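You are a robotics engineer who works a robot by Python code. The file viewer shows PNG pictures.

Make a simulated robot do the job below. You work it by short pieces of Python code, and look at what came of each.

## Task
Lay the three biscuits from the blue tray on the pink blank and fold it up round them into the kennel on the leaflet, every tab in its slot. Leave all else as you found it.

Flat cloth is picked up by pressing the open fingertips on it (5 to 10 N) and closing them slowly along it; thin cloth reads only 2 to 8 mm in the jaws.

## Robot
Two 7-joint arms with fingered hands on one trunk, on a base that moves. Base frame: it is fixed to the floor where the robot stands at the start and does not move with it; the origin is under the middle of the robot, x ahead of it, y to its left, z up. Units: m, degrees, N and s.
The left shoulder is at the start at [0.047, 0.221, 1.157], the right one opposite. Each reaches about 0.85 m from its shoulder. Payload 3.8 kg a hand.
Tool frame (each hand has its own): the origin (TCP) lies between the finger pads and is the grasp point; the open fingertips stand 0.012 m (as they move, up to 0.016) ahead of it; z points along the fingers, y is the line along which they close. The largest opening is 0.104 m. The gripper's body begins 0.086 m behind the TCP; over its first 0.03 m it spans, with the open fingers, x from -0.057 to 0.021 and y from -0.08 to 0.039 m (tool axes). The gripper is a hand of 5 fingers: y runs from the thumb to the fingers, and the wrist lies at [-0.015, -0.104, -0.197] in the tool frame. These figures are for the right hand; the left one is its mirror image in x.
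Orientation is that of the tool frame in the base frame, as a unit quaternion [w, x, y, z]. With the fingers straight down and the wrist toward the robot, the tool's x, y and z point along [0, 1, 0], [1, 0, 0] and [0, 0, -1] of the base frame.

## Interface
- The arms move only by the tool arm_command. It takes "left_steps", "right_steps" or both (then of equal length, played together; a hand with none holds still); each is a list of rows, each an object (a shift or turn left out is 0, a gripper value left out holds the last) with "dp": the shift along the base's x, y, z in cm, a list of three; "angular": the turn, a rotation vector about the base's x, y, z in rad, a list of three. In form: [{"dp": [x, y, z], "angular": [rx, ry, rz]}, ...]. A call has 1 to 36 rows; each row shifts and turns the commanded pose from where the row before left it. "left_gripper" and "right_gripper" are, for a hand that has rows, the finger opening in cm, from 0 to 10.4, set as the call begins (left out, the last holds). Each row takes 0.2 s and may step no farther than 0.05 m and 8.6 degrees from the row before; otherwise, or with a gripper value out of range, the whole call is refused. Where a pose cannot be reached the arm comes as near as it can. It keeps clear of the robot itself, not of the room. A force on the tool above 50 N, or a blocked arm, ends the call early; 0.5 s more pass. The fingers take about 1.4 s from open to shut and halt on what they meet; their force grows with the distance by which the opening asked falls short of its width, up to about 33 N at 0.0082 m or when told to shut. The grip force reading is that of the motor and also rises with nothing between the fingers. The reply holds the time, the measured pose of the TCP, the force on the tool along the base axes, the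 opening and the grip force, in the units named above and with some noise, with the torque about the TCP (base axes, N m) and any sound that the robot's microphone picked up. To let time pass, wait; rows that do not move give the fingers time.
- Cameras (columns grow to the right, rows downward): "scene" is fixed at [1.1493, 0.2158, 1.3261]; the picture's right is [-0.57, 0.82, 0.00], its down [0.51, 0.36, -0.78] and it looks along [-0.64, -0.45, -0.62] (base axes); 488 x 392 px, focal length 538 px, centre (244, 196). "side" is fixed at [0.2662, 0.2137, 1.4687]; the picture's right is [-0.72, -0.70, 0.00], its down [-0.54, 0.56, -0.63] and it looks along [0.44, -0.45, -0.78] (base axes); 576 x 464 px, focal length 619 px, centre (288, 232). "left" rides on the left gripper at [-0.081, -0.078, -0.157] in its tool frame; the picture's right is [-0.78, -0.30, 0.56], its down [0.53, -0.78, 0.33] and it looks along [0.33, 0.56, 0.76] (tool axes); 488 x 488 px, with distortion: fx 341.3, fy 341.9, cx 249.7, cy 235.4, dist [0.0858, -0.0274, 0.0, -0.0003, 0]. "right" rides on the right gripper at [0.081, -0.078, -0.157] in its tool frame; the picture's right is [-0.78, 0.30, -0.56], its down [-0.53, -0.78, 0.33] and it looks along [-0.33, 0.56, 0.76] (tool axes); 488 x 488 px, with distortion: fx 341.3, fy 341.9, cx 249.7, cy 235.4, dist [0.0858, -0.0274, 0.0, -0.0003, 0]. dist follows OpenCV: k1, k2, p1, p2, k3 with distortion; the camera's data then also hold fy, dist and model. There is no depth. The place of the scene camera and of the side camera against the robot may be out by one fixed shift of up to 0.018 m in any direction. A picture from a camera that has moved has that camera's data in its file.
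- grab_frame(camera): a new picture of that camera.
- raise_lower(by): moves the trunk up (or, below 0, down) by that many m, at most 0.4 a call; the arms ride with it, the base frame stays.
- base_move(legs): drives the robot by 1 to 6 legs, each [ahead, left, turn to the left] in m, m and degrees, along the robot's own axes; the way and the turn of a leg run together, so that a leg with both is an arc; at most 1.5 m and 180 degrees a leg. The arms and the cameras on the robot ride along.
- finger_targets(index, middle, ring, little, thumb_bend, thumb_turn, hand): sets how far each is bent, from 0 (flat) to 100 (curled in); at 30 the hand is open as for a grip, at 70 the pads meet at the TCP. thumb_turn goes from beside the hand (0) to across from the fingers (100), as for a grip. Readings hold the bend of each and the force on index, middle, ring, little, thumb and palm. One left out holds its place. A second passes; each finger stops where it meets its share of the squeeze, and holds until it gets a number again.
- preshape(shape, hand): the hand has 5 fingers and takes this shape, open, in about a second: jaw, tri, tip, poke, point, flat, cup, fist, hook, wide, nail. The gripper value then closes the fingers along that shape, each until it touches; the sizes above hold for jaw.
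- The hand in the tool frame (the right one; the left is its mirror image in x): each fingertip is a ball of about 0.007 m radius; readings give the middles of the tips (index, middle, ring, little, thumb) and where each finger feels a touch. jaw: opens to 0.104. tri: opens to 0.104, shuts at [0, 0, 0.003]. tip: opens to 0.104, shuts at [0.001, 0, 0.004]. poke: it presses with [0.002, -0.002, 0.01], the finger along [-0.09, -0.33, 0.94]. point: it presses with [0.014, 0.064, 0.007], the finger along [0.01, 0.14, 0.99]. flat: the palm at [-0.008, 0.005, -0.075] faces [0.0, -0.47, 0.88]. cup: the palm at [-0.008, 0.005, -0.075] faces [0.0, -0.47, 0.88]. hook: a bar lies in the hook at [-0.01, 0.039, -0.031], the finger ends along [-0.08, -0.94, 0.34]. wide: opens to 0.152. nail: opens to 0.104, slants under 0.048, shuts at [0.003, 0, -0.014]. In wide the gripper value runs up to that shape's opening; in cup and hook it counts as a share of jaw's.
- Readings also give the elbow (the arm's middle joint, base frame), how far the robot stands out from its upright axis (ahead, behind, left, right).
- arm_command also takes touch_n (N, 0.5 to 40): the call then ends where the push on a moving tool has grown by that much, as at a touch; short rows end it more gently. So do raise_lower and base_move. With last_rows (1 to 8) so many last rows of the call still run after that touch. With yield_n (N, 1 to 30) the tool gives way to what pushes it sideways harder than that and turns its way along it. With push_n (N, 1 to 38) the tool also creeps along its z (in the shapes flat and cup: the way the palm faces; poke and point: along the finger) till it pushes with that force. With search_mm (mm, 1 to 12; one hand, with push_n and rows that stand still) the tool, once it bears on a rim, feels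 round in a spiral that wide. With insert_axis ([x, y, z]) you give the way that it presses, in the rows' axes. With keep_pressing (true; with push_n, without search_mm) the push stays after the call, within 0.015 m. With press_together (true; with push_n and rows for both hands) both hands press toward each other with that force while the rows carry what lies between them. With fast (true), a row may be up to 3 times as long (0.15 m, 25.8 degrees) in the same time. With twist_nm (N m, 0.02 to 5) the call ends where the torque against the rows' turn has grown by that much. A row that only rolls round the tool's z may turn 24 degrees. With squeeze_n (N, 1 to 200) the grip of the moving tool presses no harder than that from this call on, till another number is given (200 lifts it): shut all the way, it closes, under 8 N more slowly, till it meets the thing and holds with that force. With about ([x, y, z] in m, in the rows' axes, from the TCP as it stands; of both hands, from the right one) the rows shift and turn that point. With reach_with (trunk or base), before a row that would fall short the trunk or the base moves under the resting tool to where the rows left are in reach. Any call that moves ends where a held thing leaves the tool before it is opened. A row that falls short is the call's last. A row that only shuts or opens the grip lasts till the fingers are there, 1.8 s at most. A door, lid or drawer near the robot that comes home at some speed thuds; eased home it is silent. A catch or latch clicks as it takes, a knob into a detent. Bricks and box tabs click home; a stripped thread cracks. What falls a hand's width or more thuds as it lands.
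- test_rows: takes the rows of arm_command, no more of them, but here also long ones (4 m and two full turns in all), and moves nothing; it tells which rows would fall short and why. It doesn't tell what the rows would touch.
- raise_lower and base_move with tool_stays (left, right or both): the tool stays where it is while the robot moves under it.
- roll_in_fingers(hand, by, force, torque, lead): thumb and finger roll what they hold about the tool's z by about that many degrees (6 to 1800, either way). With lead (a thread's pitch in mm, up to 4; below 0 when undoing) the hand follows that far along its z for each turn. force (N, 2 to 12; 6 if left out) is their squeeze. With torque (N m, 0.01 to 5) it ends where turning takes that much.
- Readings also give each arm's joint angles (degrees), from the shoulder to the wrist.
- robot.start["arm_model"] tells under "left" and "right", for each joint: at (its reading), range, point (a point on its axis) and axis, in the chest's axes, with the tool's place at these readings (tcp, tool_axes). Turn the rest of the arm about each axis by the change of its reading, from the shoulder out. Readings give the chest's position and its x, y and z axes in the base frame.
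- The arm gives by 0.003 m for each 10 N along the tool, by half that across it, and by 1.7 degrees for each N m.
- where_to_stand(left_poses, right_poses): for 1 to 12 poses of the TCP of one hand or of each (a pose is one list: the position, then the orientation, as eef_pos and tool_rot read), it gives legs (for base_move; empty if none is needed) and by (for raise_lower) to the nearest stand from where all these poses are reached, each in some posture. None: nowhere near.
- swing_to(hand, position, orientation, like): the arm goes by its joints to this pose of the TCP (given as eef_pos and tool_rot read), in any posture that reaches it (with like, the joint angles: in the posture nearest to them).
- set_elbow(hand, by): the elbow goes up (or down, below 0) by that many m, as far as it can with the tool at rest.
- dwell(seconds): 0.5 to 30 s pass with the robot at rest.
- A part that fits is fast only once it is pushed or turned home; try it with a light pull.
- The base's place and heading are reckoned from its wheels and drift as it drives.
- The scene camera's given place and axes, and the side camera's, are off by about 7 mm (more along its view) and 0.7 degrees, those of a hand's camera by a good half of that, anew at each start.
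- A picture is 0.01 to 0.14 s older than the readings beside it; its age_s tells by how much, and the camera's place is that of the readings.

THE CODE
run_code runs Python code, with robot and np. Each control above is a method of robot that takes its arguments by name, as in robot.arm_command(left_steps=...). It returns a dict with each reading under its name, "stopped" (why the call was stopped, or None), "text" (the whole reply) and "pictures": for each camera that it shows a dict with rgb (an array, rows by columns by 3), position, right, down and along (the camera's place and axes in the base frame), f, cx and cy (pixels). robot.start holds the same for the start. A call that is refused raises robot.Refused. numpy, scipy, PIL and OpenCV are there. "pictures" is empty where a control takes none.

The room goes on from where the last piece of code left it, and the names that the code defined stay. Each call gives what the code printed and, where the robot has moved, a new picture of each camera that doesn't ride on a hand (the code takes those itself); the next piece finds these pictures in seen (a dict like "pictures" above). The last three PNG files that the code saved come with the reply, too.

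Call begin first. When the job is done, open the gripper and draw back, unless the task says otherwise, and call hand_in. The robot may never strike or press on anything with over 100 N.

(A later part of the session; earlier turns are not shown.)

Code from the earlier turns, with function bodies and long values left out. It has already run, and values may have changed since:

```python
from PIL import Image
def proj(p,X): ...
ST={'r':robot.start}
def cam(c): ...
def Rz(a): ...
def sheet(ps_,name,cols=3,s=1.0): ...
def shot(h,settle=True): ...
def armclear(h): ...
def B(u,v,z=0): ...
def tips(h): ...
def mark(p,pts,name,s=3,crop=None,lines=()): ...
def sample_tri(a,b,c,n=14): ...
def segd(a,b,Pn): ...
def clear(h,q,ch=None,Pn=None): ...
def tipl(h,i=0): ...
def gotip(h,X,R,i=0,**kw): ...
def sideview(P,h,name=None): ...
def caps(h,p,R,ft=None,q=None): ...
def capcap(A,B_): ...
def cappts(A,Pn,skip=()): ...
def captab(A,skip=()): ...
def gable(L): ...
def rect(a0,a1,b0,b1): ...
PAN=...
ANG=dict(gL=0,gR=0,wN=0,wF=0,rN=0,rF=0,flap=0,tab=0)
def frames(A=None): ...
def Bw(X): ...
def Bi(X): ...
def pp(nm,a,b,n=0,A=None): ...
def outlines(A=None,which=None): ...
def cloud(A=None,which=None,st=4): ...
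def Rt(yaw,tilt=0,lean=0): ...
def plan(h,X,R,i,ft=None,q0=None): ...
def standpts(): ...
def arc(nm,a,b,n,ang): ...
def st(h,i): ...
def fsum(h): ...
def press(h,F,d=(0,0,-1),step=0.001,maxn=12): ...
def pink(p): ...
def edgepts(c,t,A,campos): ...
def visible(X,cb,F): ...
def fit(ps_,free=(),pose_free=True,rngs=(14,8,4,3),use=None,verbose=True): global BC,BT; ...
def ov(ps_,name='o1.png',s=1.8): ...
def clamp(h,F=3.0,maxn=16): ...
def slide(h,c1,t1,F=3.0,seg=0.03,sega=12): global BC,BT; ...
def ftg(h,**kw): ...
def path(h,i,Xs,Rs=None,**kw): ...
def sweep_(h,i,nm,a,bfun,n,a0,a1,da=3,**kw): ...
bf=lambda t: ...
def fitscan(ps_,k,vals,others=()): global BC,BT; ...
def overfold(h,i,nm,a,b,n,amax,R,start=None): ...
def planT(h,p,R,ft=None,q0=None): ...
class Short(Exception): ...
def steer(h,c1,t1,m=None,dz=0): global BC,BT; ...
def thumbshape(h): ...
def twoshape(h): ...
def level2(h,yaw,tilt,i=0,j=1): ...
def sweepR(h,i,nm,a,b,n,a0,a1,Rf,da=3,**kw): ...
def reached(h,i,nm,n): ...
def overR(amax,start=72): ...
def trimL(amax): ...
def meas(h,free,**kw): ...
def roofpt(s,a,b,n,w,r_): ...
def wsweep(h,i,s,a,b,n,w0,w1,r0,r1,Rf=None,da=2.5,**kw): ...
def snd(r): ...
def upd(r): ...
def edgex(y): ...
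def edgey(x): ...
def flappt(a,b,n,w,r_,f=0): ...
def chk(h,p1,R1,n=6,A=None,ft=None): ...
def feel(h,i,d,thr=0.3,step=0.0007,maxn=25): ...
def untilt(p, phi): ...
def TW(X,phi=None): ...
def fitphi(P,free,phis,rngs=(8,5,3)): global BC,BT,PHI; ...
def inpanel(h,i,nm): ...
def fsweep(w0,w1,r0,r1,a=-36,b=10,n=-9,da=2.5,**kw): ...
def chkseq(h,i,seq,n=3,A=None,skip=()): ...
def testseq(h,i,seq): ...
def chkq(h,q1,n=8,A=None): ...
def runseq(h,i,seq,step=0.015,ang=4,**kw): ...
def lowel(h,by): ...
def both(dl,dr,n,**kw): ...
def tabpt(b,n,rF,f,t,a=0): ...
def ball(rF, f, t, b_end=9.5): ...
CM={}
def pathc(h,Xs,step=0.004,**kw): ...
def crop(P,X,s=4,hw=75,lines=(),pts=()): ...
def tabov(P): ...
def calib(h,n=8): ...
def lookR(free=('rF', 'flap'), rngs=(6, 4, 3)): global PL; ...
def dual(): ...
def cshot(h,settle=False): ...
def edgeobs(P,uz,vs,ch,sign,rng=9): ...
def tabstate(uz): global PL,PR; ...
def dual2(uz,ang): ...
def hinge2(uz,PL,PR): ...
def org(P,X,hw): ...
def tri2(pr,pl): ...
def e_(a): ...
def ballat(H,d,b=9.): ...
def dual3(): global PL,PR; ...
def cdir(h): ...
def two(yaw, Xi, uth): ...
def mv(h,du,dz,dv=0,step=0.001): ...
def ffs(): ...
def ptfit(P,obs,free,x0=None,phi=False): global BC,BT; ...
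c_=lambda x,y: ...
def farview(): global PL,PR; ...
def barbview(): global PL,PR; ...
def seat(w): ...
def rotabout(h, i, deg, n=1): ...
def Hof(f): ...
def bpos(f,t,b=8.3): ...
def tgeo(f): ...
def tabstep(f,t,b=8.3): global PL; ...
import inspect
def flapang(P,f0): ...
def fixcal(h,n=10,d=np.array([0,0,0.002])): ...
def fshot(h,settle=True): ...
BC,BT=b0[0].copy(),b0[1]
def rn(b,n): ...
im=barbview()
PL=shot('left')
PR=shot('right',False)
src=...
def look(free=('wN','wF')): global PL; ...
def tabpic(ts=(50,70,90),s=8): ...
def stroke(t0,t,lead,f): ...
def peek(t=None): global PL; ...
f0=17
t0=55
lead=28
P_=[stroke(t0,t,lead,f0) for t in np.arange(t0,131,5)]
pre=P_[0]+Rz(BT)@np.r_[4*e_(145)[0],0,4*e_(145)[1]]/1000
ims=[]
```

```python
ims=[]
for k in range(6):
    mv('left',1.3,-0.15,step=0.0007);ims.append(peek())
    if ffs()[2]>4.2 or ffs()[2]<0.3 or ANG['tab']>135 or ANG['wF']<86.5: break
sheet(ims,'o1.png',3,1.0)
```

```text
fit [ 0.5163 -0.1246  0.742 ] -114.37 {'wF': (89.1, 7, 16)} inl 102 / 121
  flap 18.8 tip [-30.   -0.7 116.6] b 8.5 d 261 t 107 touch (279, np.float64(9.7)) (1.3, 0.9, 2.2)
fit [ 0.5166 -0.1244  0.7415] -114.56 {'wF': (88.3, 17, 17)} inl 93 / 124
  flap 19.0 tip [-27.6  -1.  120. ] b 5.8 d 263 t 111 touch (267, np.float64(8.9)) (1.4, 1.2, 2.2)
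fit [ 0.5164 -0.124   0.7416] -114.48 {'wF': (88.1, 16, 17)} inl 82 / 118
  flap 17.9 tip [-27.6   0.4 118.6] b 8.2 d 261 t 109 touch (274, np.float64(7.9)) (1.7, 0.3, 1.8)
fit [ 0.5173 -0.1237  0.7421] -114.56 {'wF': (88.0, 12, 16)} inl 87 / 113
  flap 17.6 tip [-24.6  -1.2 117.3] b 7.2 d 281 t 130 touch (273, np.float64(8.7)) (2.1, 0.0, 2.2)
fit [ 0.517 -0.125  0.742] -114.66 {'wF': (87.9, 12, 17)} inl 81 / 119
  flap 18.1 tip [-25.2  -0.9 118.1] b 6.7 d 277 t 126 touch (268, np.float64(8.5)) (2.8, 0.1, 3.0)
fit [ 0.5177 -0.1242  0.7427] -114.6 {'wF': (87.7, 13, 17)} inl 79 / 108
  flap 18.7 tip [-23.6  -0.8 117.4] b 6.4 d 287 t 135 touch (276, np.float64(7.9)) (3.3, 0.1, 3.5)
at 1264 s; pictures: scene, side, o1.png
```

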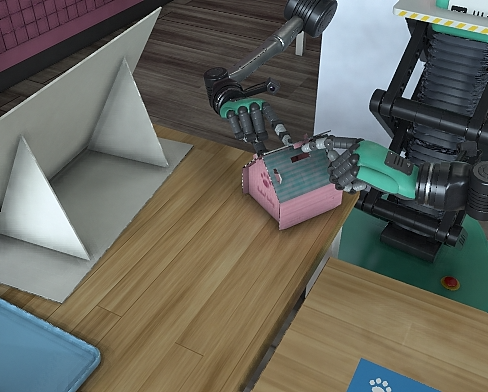

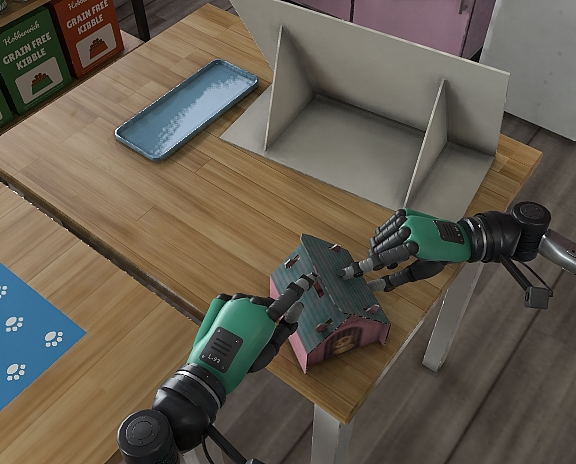

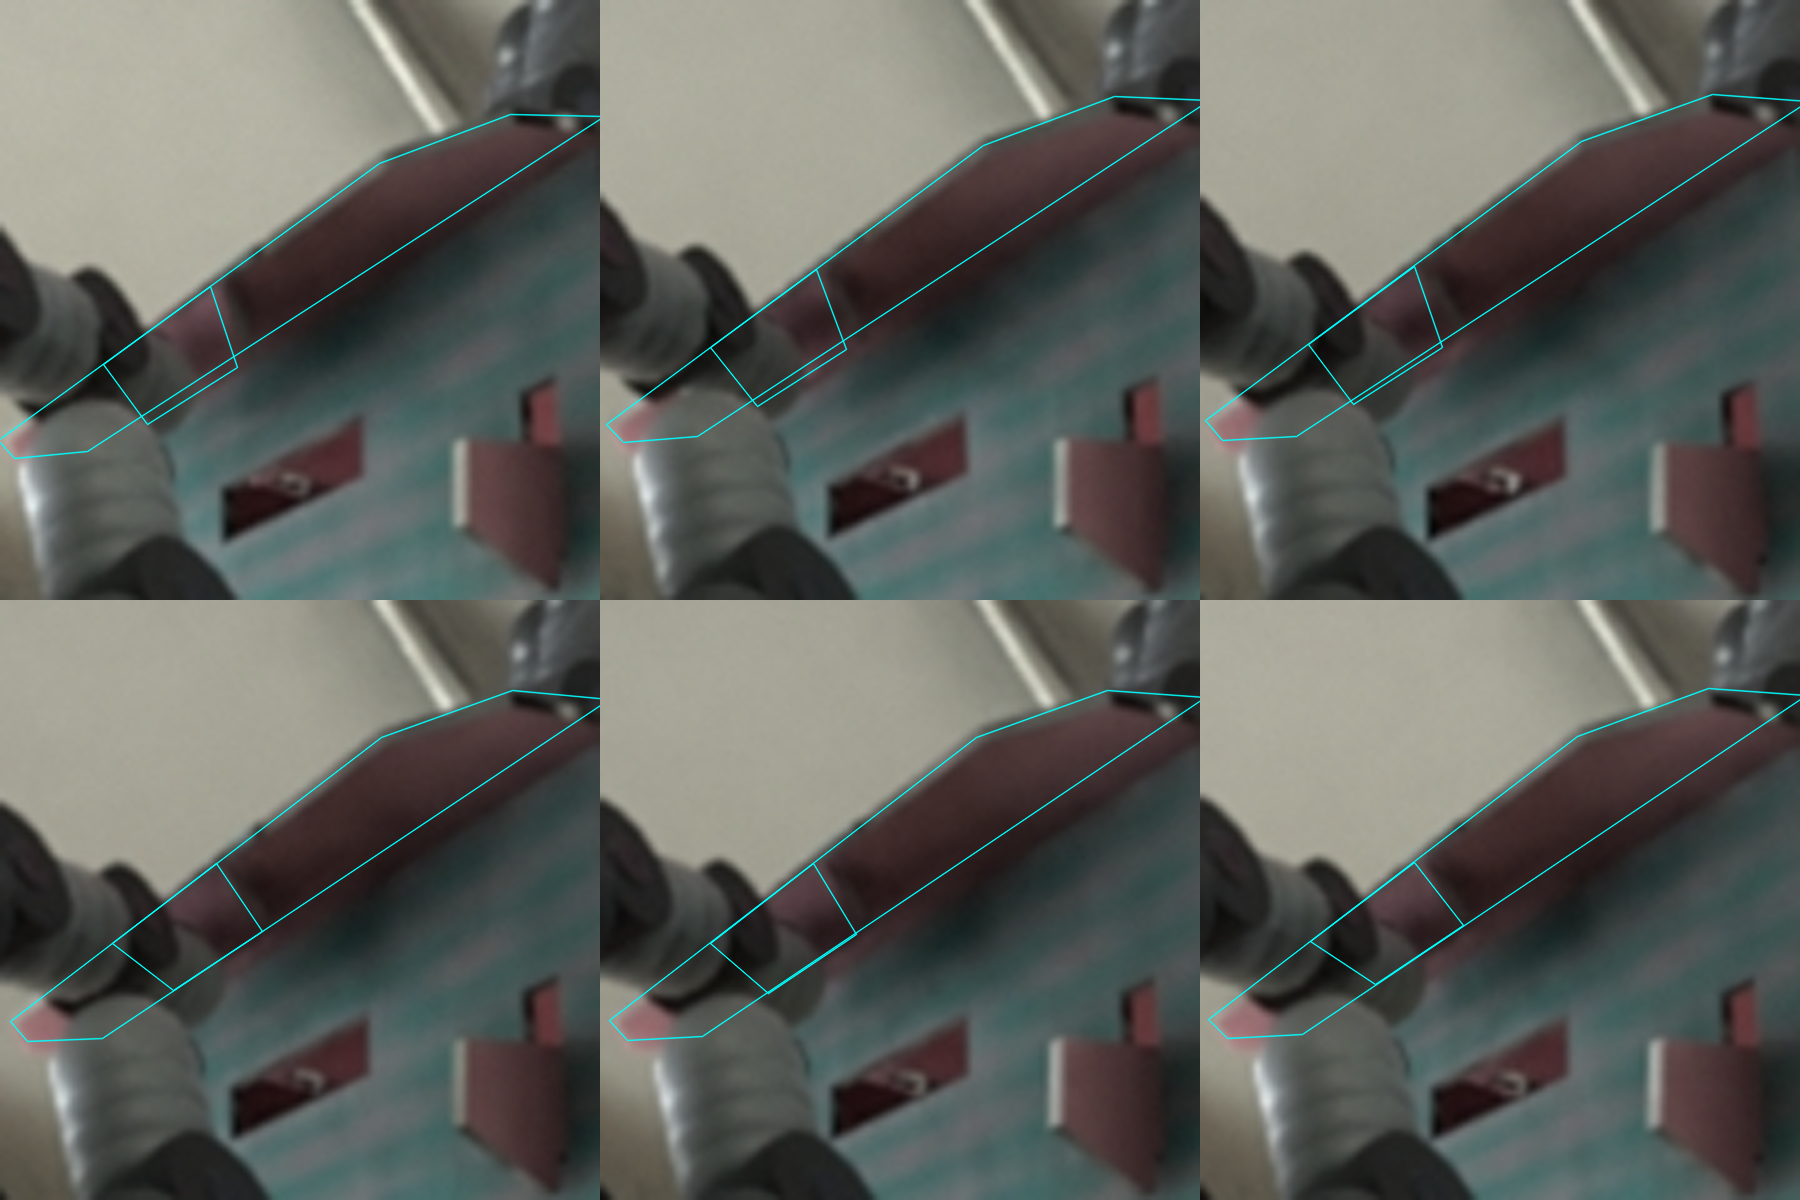

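```python
mv('left',-6,0,step=0.001);print(ffs())
mv('left',-12,0,step=0.002);print(ffs())
mv('left',-6,0,step=0.003)
look();Image.fromarray(tabpic((70,90,110))).save('o1.png')
PL_=PL;im=barbview();PL=PL_;Image.fromarray(np.hstack([mark(PL,[],None,2,lines=outlines()),np.pad(im,((0,24),(0,0),(0,0)))])).save('o2.png')
```

```text
(1.3, 0.1, 0.6)
(0.2, 0.0, 0.1)
fit [ 0.5168 -0.124   0.7419] -114.0 {'wN': (91.3, 35, 35), 'wF': (89.0, 14, 16)} inl 77 / 98
flap 19.6 H [-21.1 123.8] tip [-46.1  -1.9 115.8] (0.3, 0.0, 0.0)
view [ 19.3  -0.9 100.8] (0.3, 0.0, 0.0)
Traceback (most recent call last):
  File "code185", line 5, in <module>
    PL_=PL;im=barbview();PL=PL_;Image.fromarray(np.hstack([mark(PL,[],None,2,lines=outlines()),np.pad(im,((0,24),(0,0),(0,0)))])).save('o2.png')
                                                ~~~~~~~~~^^^^^^^^^^^^^^^^^^^^^^^^^^^^^^^^^^^^^^^^^^^^^^^^^^^^^^^^^^^^^^^^^^^^^^^
ValueError: all the input array dimensions except for the concatenation axis must match exactly, but along dimension 0, the array at index 0 has size 976 and the array at index 1 has size 975
at 1269 s; pictures: scene, side, o1.png
```

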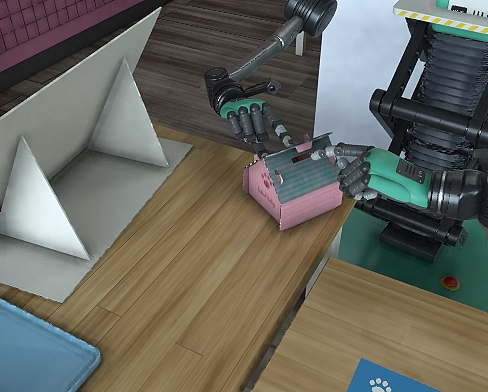

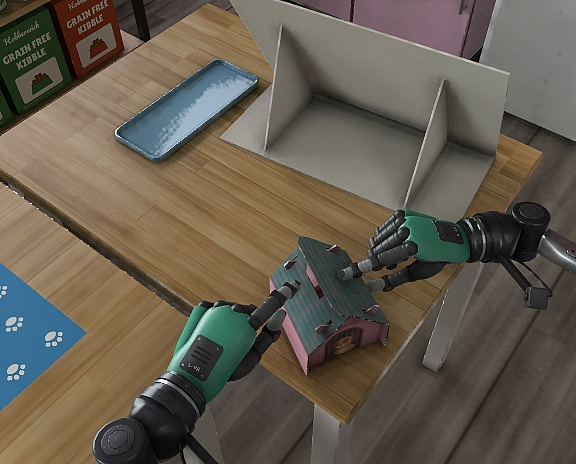

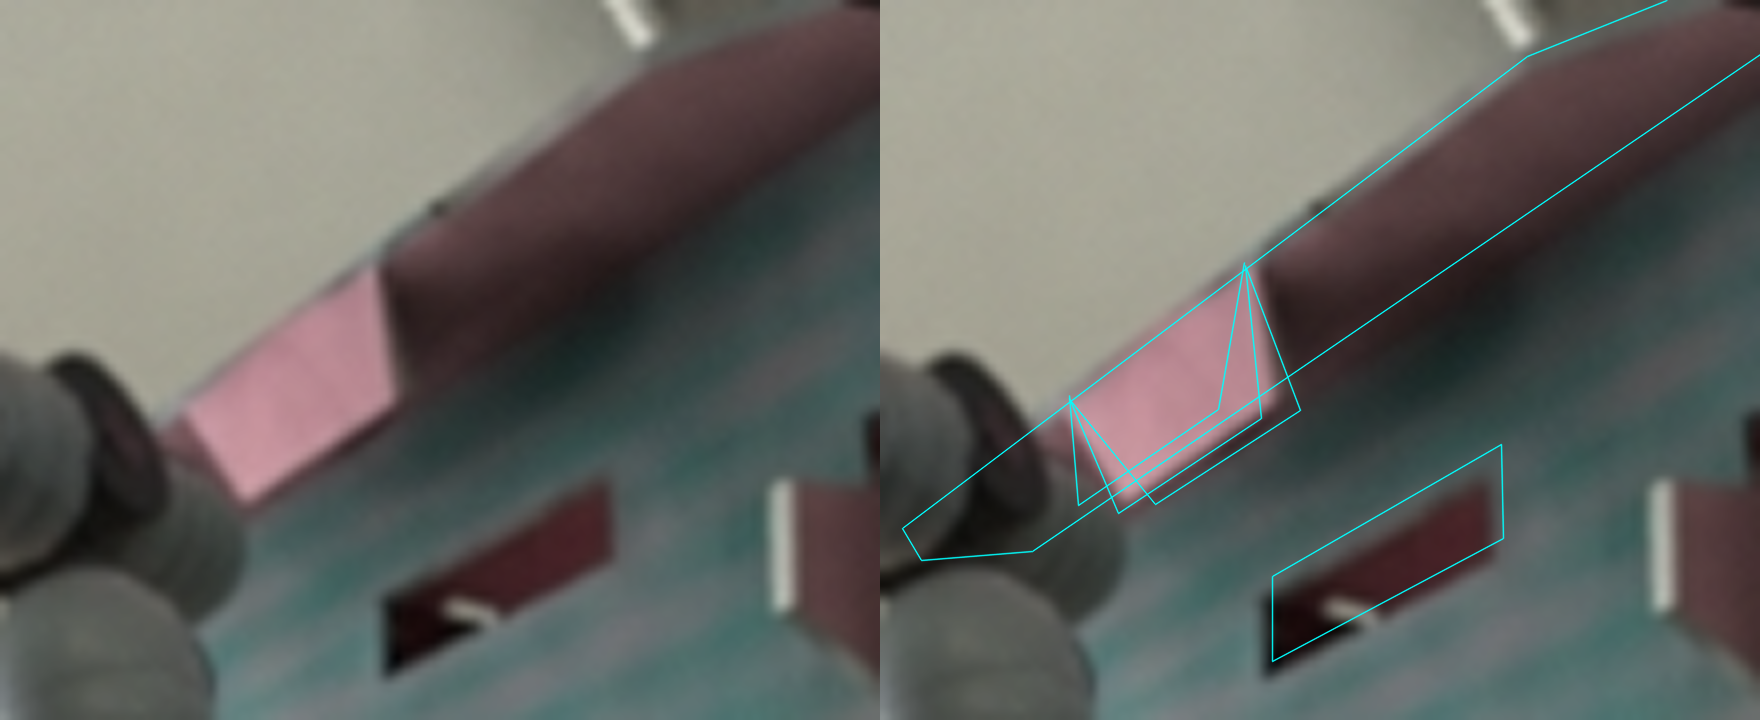

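```python
PAN['tab']=[[(14.5,0),(12,9.6),(-12,9.6),(-14.5,0)]];ANG.update(tab=93,rN=44,wN=90.5)
def fstroke(f0,f,lead):
    a=ANG['wF']+ANG['rF'];O=pp('flap',0,0,0)[[0,2]];df=a+f
    if f<=f0+lead: x=O+22.5*e_(df)+0.7*e_(df-90)+6.8*e_(a+f0-90+lead)
    else: x=O+(22.5-7.5*np.radians(f-f0-lead))*e_(df)+7.5*e_(df-90)
    return B(x[0],0,x[1])
def fpeek(s=5,hw=60):
    global PL,PR
    PL=shot('left');pink(PL);fitz([PL],['wF'],rngs=(5,3,3))
    X=Bi(tips('left')[0]);Y=X[[0,2]]-pp('flap',0,0,0)[[0,2]];rr=np.linalg.norm(Y);d=np.degrees(np.arctan2(Y[1],Y[0]))%360+np.degrees(np.arcsin(min(1,7.5/rr)))
    ANG['flap']=d-ANG['wF']-ANG['rF']
    print('  flap',round(ANG['flap'],1),'tip',X.round(1),'b',round(np.sqrt(max(0,rr*rr-56)),1),'touch',cdir('left'),ffs())
    PR=shot('right',False);c=proj(PR,B(30,-51,88)).astype(int)
    bv=mark(PR,[],None,3,(c[0]-25,c[1]-28,c[0]+25,c[1]+28))
    im=crop(PL,B(-15,-15,105),s,hw).copy();im[:bv.shape[0],:bv.shape[1]]=np.clip(bv*1.6,0,255);return im
f0=19.6;lead=25
FP={f:fstroke(f0,f,lead) for f in [f0]+list(range(22,104,3))}
print({k:Bi(v)[[0,2]].round(1).tolist() for k,v in FP.items()})
ims=[]
pathc('left',[B(-42,0,132),B(-26,0,139),B(-20.8,0,136)],step=0.004)
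for lo,hi in[(0,34),(34,46),(46,55),(55,61)]:
    pathc('left',[v for k,v in FP.items() if lo<k<=hi],step=0.0013);ims.append(fpeek())
    if ffs()[2]>4.5 or ffs()[2]<0.3 or ANG['wF']<85: break
sheet(ims,'o1.png',3,1.0)
```

```text
{19.6: [-20.6, 131.2], 22: [-21.0, 130.4], 25: [-21.5, 129.3], 28: [-21.9, 128.2], 31: [-22.3, 127.1], 34: [-22.6, 125.9], 37: [-22.9, 124.8], 40: [-23.0, 123.6], 43: [-23.2, 122.4], 46: [-23.2, 121.3], 49: [-23.2, 120.1], 52: [-23.1, 119.0], 55: [-22.9, 117.9], 58: [-22.7, 116.8], 61: [-22.5, 115.7], 64: [-22.2, 114.7], 67: [-21.8, 113.8], 70: [-21.4, 112.8], 73: [-21.0, 111.9], 76: [-20.5, 111.1], 79: [-20.0, 110.3], 82: [-19.5, 109.5], 85: [-18.9, 108.8], 88: [-18.3, 108.1], 91: [-17.7, 107.5], 94: [-17.1, 106.9], 97: [-16.5, 106.4], 100: [-15.9, 105.9], 103: [-15.2, 105.4]}
fit [ 0.5159 -0.1254  0.7405] -114.07 {'wF': (90.0, 15, 17)} inl 107 / 121
  flap 17.5 tip [-22.9   1.6 131.6] b 26.4 touch (173, np.float64(7.3)) (0.5, 0.0, 1.0)
fit [ 0.5161 -0.1197  0.745 ] -114.37 {'wF': (92.0, 5, 16)} inl 65 / 93
  flap 42.6 tip [-20.2   3.9 118.2] b 13.4 touch (184, np.float64(5.5)) (0.2, 0.1, 1.7)
fit [ 0.5169 -0.1243  0.742 ] -114.27 {'wF': (89.1, 6, 14)} inl 81 / 117
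  flap 49.0 tip [-25.   -0.2 119.8] b 23.4 touch (197, np.float64(6.1)) (0.4, 0.0, 2.1)
fit [ 0.5155 -0.1236  0.7415] -114.3 {'wF': (89.2, 8, 13)} inl 70 / 100
  flap 55.4 tip [-23.1   2.4 117.5] b 20.8 touch (188, np.float64(6.8)) (0.5, 0.1, 1.7)
at 1280 s; pictures: scene, side, o1.png
```

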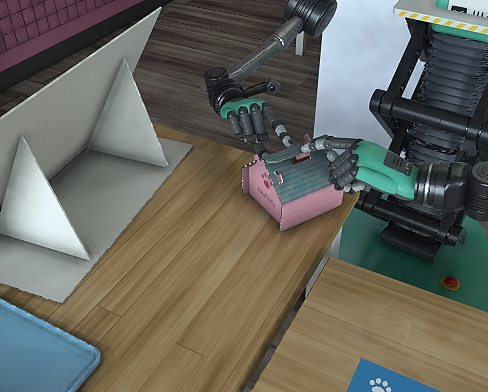

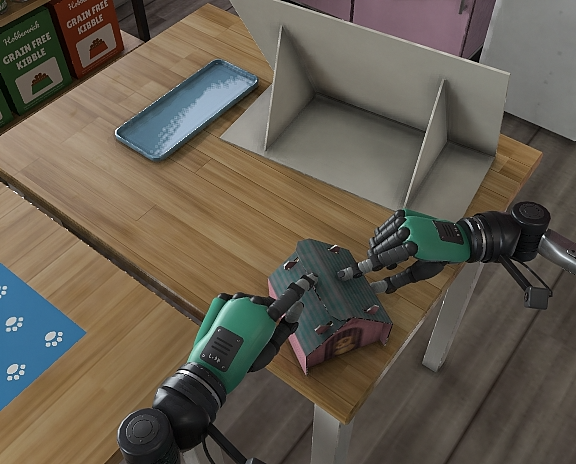

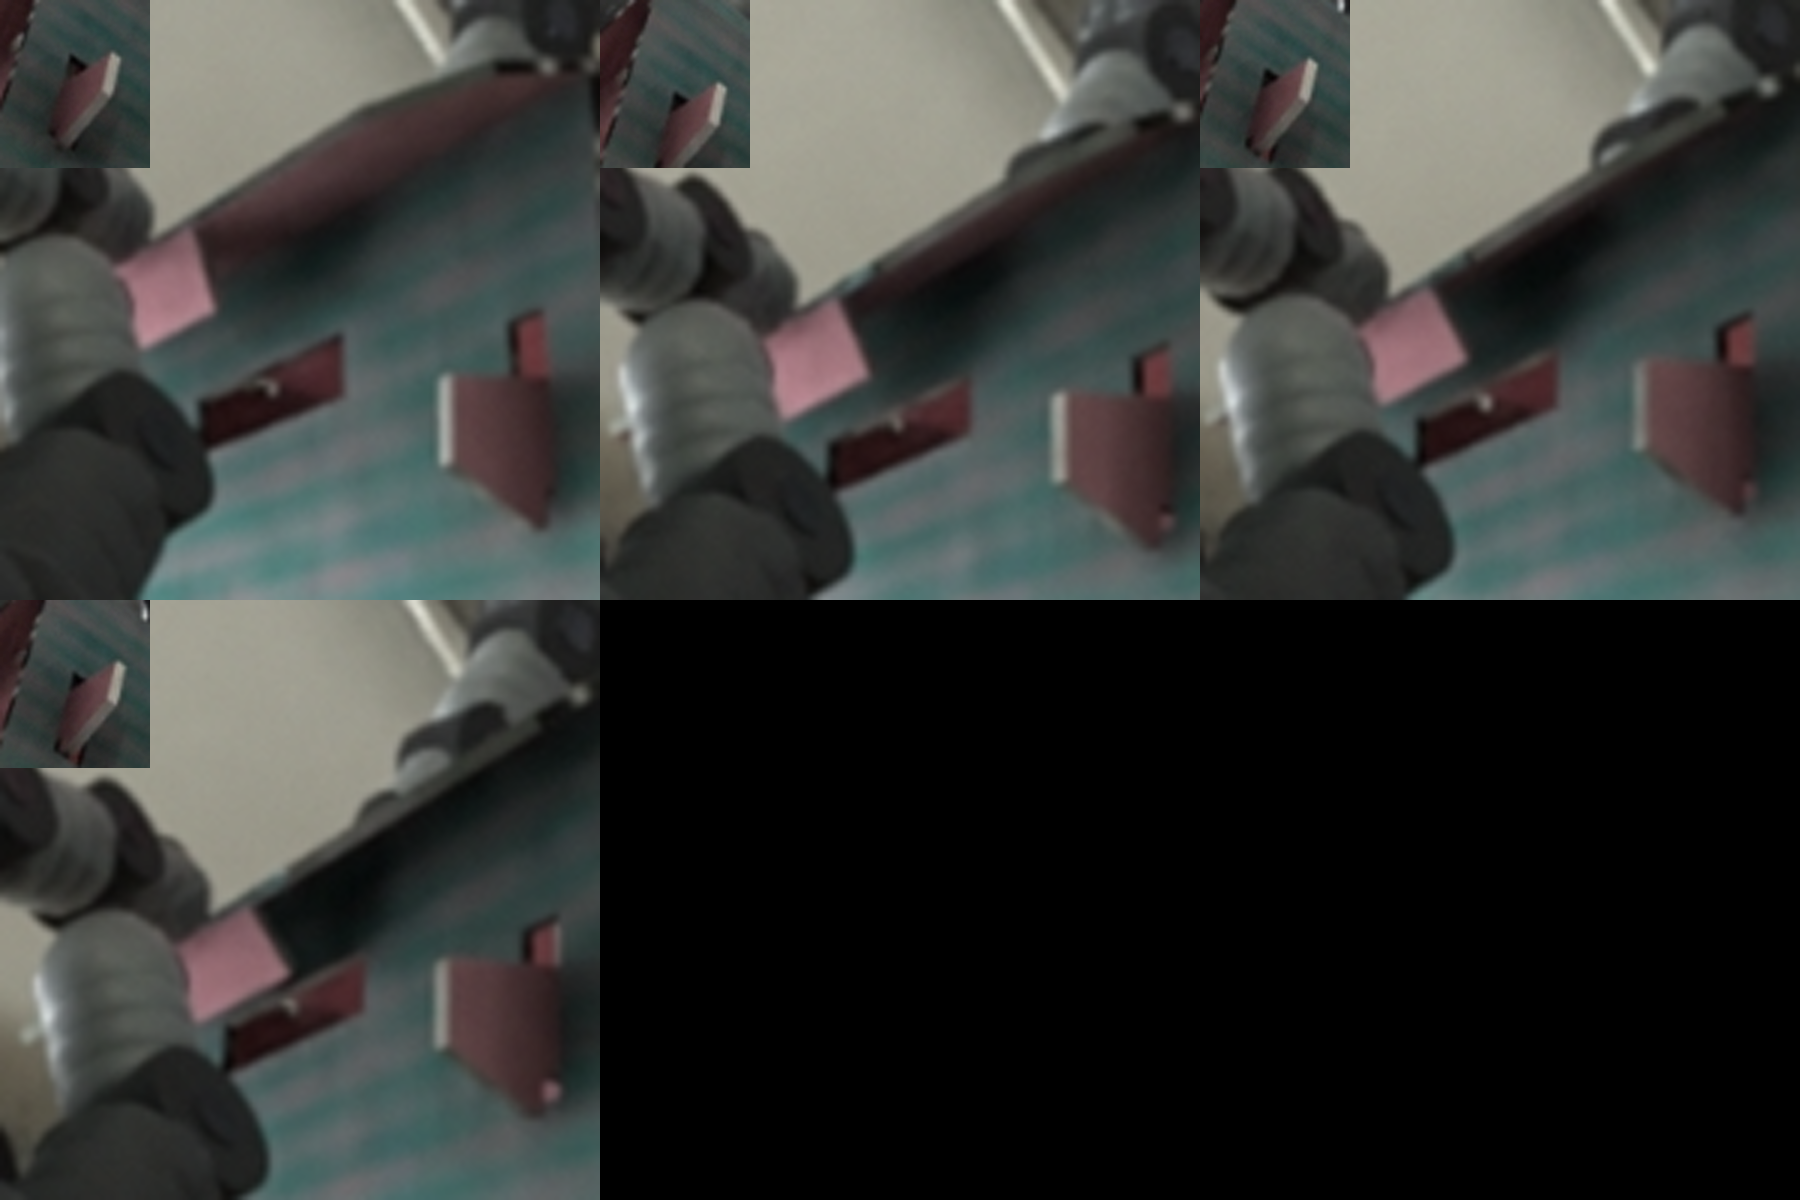

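```python
ims=[]
for tb in (66,68,70):
    r=upd(robot.finger_targets(thumb_bend=tb,hand='right'));print(tb,r['right_bend'],Bi(tips('right')[4]).round(1),Bi(tips('right')[0]).round(1));ims.append(fpeek())
    if ffs()[1]>0.8: break
sheet(ims,'o1.png',3,1.0)
```

```text
66 [30.0, 100.0, 100.0, 100.0, 65.0, 98.0] [62.9  6.3 48.3] [ 19.   -0.2 103.2]
fit [ 0.5079 -0.1053  0.7427] -114.61 {'wF': (89.8, 0, 0)} inl 42 / 63
  flap 94.9 tip [ -9.4  16.6 116.5] b 1.8 touch (161, np.float64(5.1)) (0.0, 0.1, 1.9)
68 [30.0, 100.0, 100.0, 100.0, 68.0, 100.0] [73.6 23.6 45.1] [ 32.6  14.3 101.7]
fit [ 0.5081 -0.1046  0.7429] -114.19 {'wF': (89.5, 0, 0)} inl 30 / 47
  flap 111.1 tip [ -8.2  16.5 116.1] b 0.0 touch (173, np.float64(5.5)) (0.1, 0.0, 1.6)
70 [30.0, 100.0, 100.0, 100.0, 72.0, 100.0] [73.4 22.8 48.1] [ 33.7  14.4 101.5]
fit [ 0.5075 -0.0993  0.743 ] -113.55 {'wF': (88.9, 0, 0)} inl 58 / 78
  flap 96.4 tip [ -3.9  19.7 116.6] b 0.0 touch (174, np.float64(5.6)) (0.1, 0.1, 2.2)
at 1285 s; pictures: scene, side, o1.png
```

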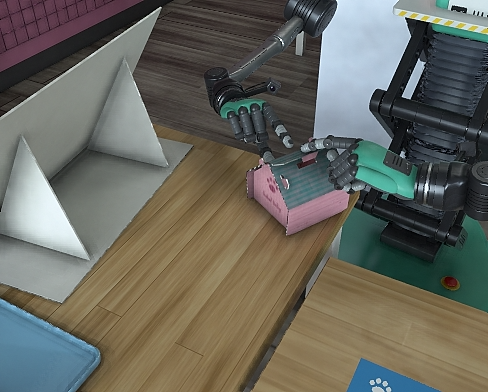

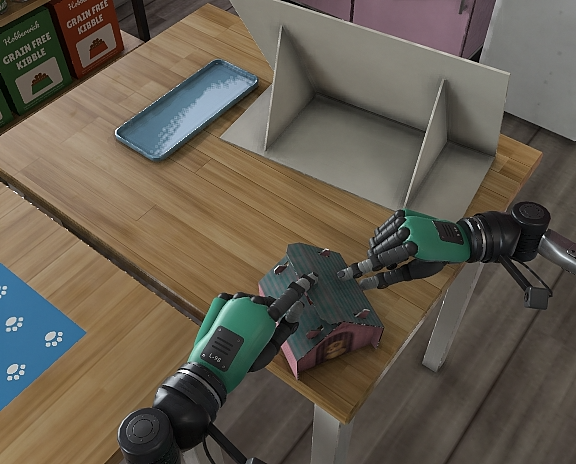

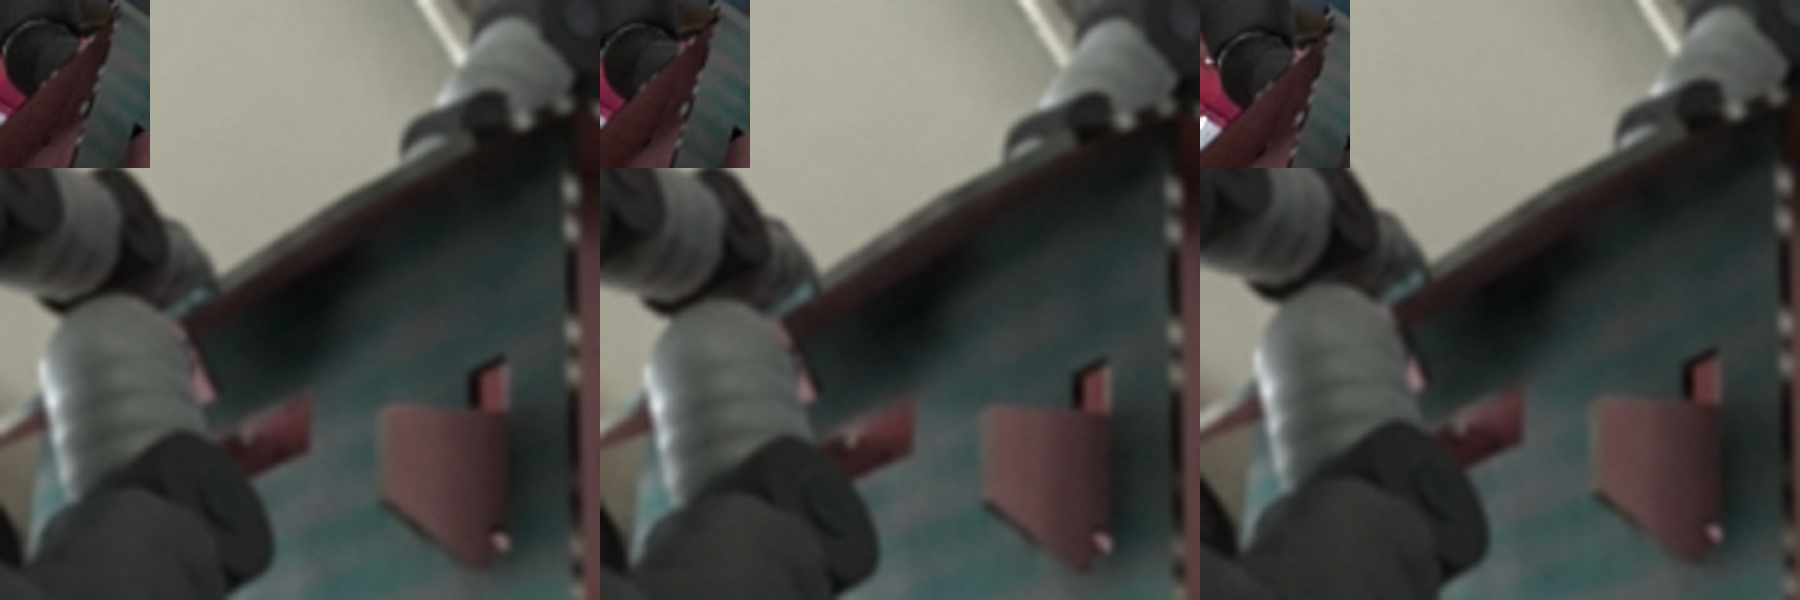

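```python
PL=shot('left');PR=shot('right',False);SD=cam('side');SC=cam('scene')
Image.fromarray(np.hstack([mark(PL,[],None,2),np.clip(mark(PR,[],None,2)*1.5,0,255).astype(np.uint8)])).save('o1.png')
Image.fromarray(np.hstack([mark(SD,[],None,5,(230,220,420,400)),mark(SC,[],None,6,(220,100,380,250))])).save('o2.png')
print(ST['r']['text'])
```

```text
time: 1285.3
left_eef_pos: [0.5307, -0.0588, 0.814]
left_tool_rot: [0.395, 0.913, 0.096, 0.033]
left_force: [0.3, -0.1, 2.0]
left_mean force: [-0.25, -0.22, 2.4]
left_ft_torque: [-0.1, 0.04, 0.02]
left_grip_width: 0.0
left_grasp_force: 0.0
left_shape: point
left_bend: [29.0, 100.0, 100.0, 100.0, 99.0, 87.0]
left_finger forces: [2.5, 0.1, 0.1, 0.1, 0.0, 0.0]
left_fingertips: [[-0.0131, 0.0628, -0.0001], [0.0097, -0.0064, -0.0573], [0.0239, -0.0082, -0.0621], [0.0375, -0.0094, -0.0665], [-0.0173, 0.0308, -0.0267]]
left_touch: [[-0.0126, 0.058, 0.0036], -, -, -, -]
left_joint angles: [43.2, 21.9, -46.1, 64.5, 128.9, -51.0, -95.5]
left_elbow: [0.209, 0.2842, 0.945]
right_eef_pos: [0.5, -0.1791, 0.7989]
right_tool_rot: [0.138, 0.266, 0.844, 0.445]
right_force: [0.0, 1.3, -0.8]
right_mean force: [0.48, -0.15, -0.28]
right_ft_torque: [-0.04, -0.03, -0.01]
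right_grip_width: 0.0519
right_grasp_force: 0.0
right_shape: fingers
right_bend: [30.0, 100.0, 100.0, 100.0, 72.0, 100.0]
right_finger forces: [0.1, 0.1, 0.0, 0.0, 0.0, 0.0]
right_fingertips: [[0.0159, 0.0576, 0.0035], [-0.0096, -0.0063, -0.0577], [-0.0249, -0.0102, -0.0609], [-0.0368, -0.0089, -0.0678], [0.0, -0.0076, 0.0028]]
right_joint angles: [9.9, 20.6, -1.6, 81.5, 117.5, -57.7, -98.5]
right_elbow: [0.0633, -0.3454, 0.8862]
trunk travel left (down, up): [-0.236, 0.221]
robot x, y, heading: [-0.0179, -0.0253, -0.4]
stands out: [0.604, 0.369, 0.39, 0.396]
chest position: [-0.0143, -0.0228, 1.1635]
chest axes: [[0.9917, -0.0089, -0.1281], [0.009, 1.0, -0.0001], [0.1281, -0.0011, 0.9918]]
at 1285 s; pictures: scene, side, o1.png, o2.png
```

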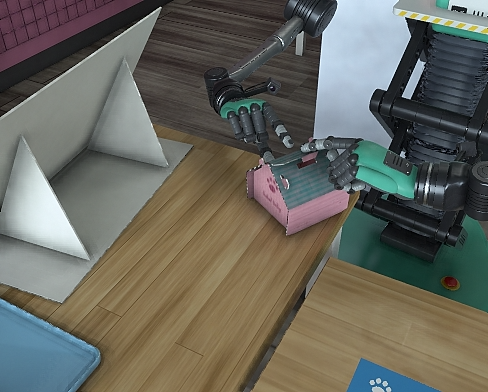

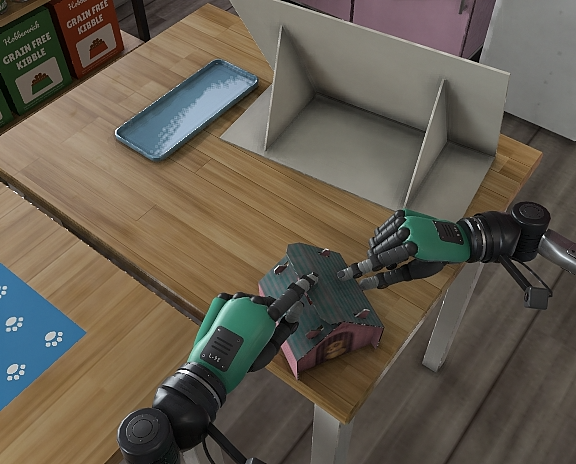

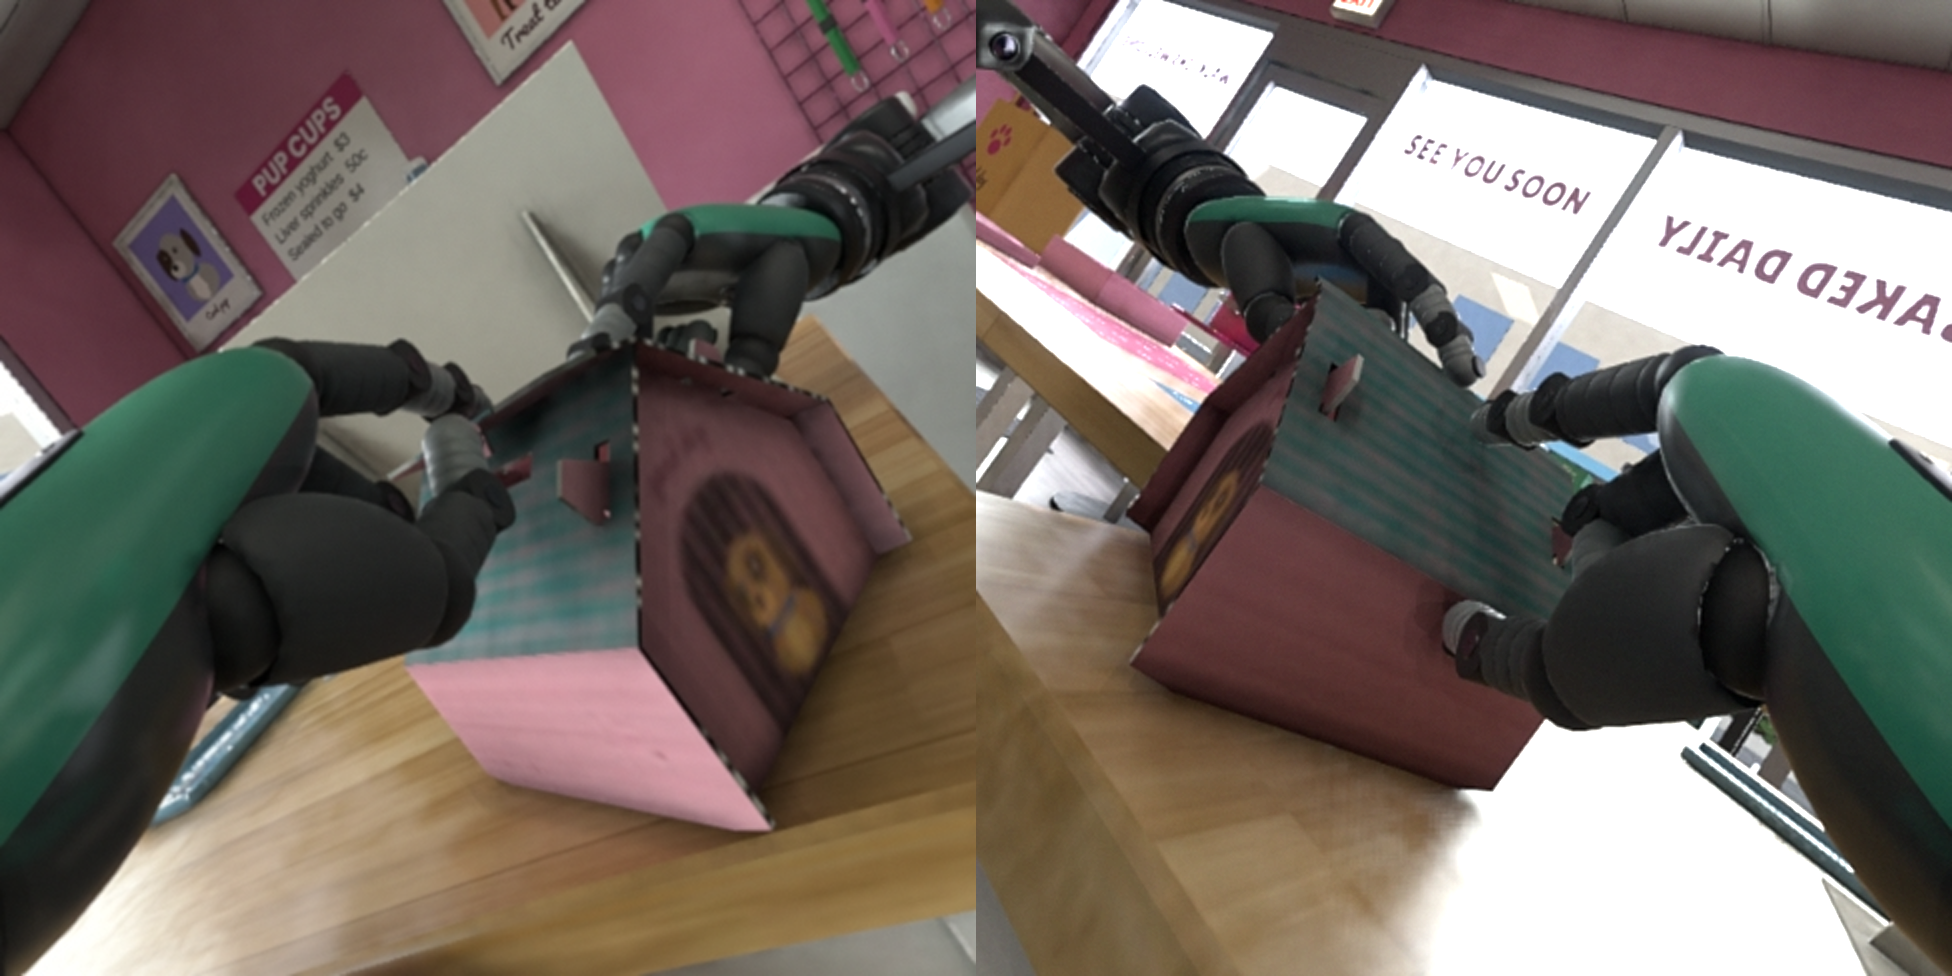

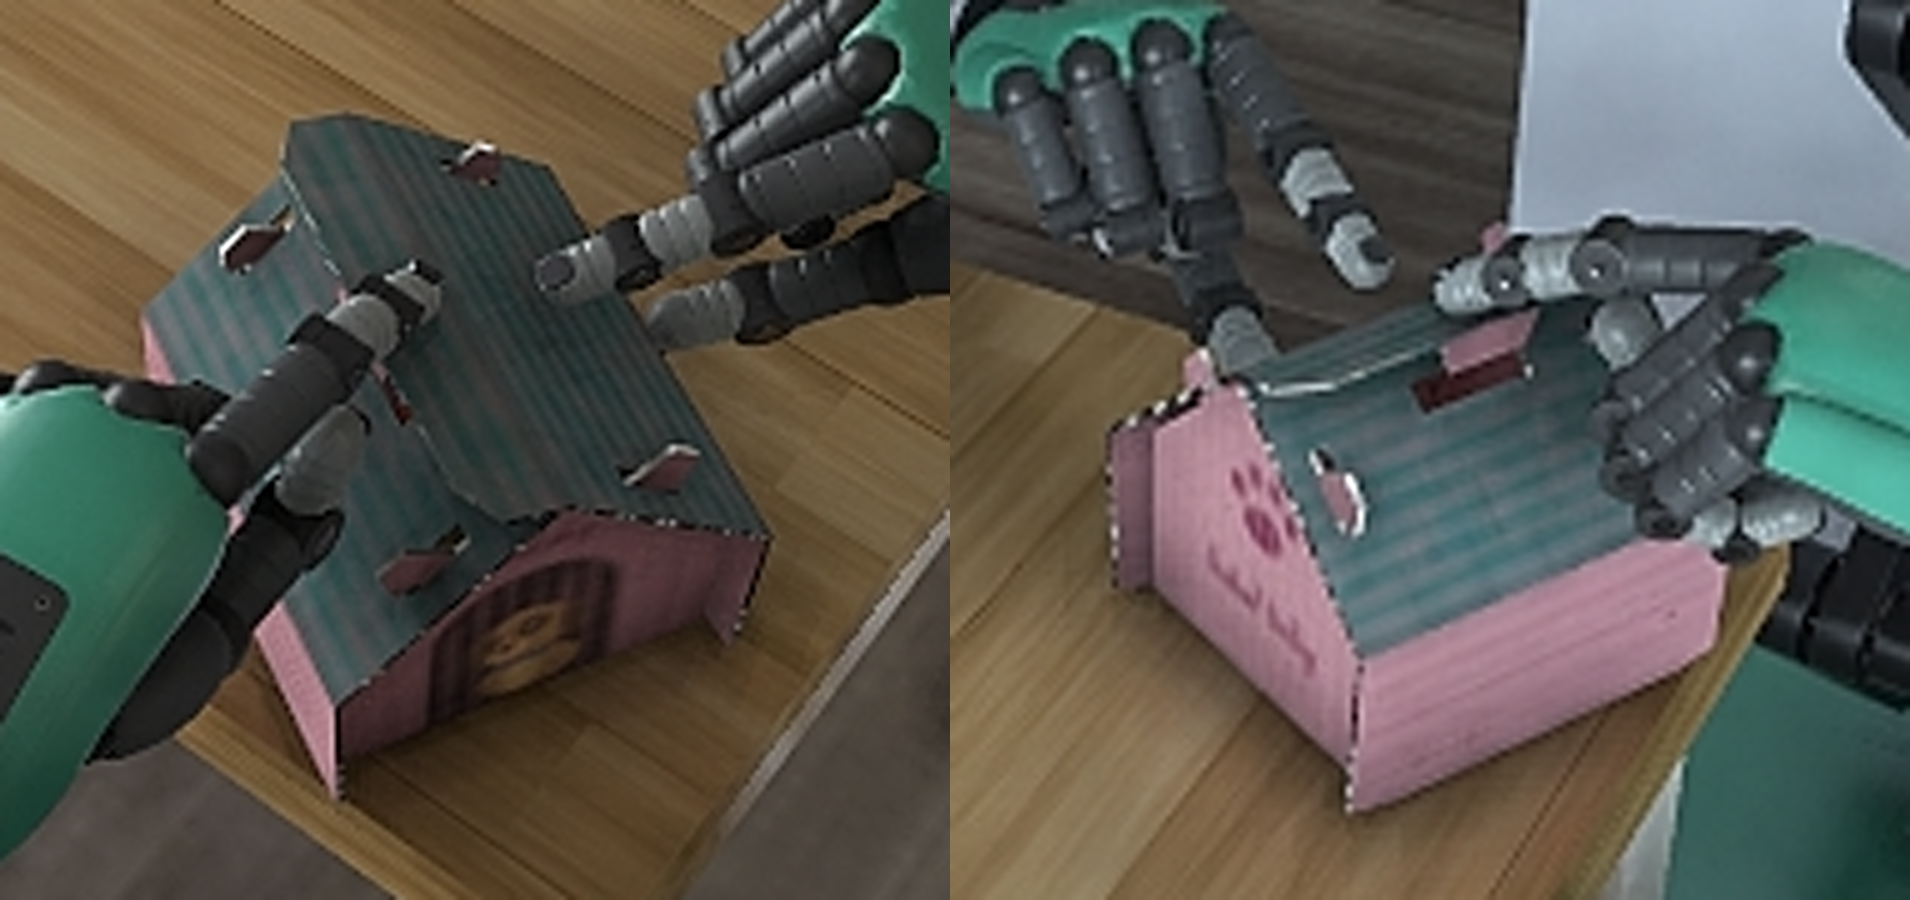

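```python
BC[2]=0.7412;ANG.update(wN=90,rN=45,wF=84,rF=51,flap=45,tab=93)
obs=[('wN',-62,3,(386,414.3)),('wN',-62,55.5,(320,324)),('wN',62,55.5,(204,331.3)),('wN',62,3,(243.3,387.3)),('wF',-62,55.5,(415.3,199.3)),('wF',-62,3,(455,269)),('rF',-62,81.5,(317.5,171))]
ptfit(PL,obs,['wN','wF','rF']);pink(PL)
fitz([PL],['wN','wF'],rngs=(4,3,3))
ptfit(PL,obs,['wN','wF','rF'])
print('L',Bi(tips('left')[0]),Bi(tips('left')[4]),'R',Bi(tips('right')[0]),Bi(tips('right')[4]),'O',pp('flap',0,0,0))
for u,v in[(-55,-50),(-55,50),(55,-50),(55,50)]:
    X=B(u,v,0);print((u,v),X.round(3),'to left edge',round(edgey(X[0])-X[1],3),'to front',round(X[0]-edgex(X[1]),3))
ov([PL,PR],'o1.png',2)
```

```text
[ 0.5205 -0.1118] -113.5 {'wN': np.float64(89.7), 'wF': np.float64(83.0), 'rF': np.float64(56.9)} res [ 0.3  0.8 -0.6 -1.7 -1.9  0.3  0.7 -0.6 -0.5 -1.9  0.8  0.8 -0.6  0.1]
fit [ 0.5205 -0.1129  0.7416] -113.34 {'wN': (88.3, 36, 36), 'wF': (83.6, 14, 17)} inl 103 / 116
[ 0.5203 -0.1114] -113.5 {'wN': np.float64(89.7), 'wF': np.float64(83.2), 'rF': np.float64(57.0)} res [ 0.4  0.9 -0.7 -2.  -2.2  0.1  0.4 -0.5 -0.5 -2.2  1.   0.5 -0.8  0.1]
L [-10.0688   3.2185 118.4114] [-41.3838 -24.0536 113.4318] R [ 32.3139   0.0218 102.9079] [72.1467  8.0354 49.49  ] O [ -1.0164   0.     107.2683]
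(-55, -50) [ 0.496 -0.041  0.742] to left edge 0.002 to front 0.077
(-55, 50) [ 0.588 -0.081  0.742] to left edge 0.052 to front 0.165
(55, -50) [ 0.452 -0.142  0.742] to left edge 0.098 to front 0.024
(55, 50) [ 0.544 -0.182  0.742] to left edge 0.148 to front 0.112
at 1285 s; pictures: o1.png
```

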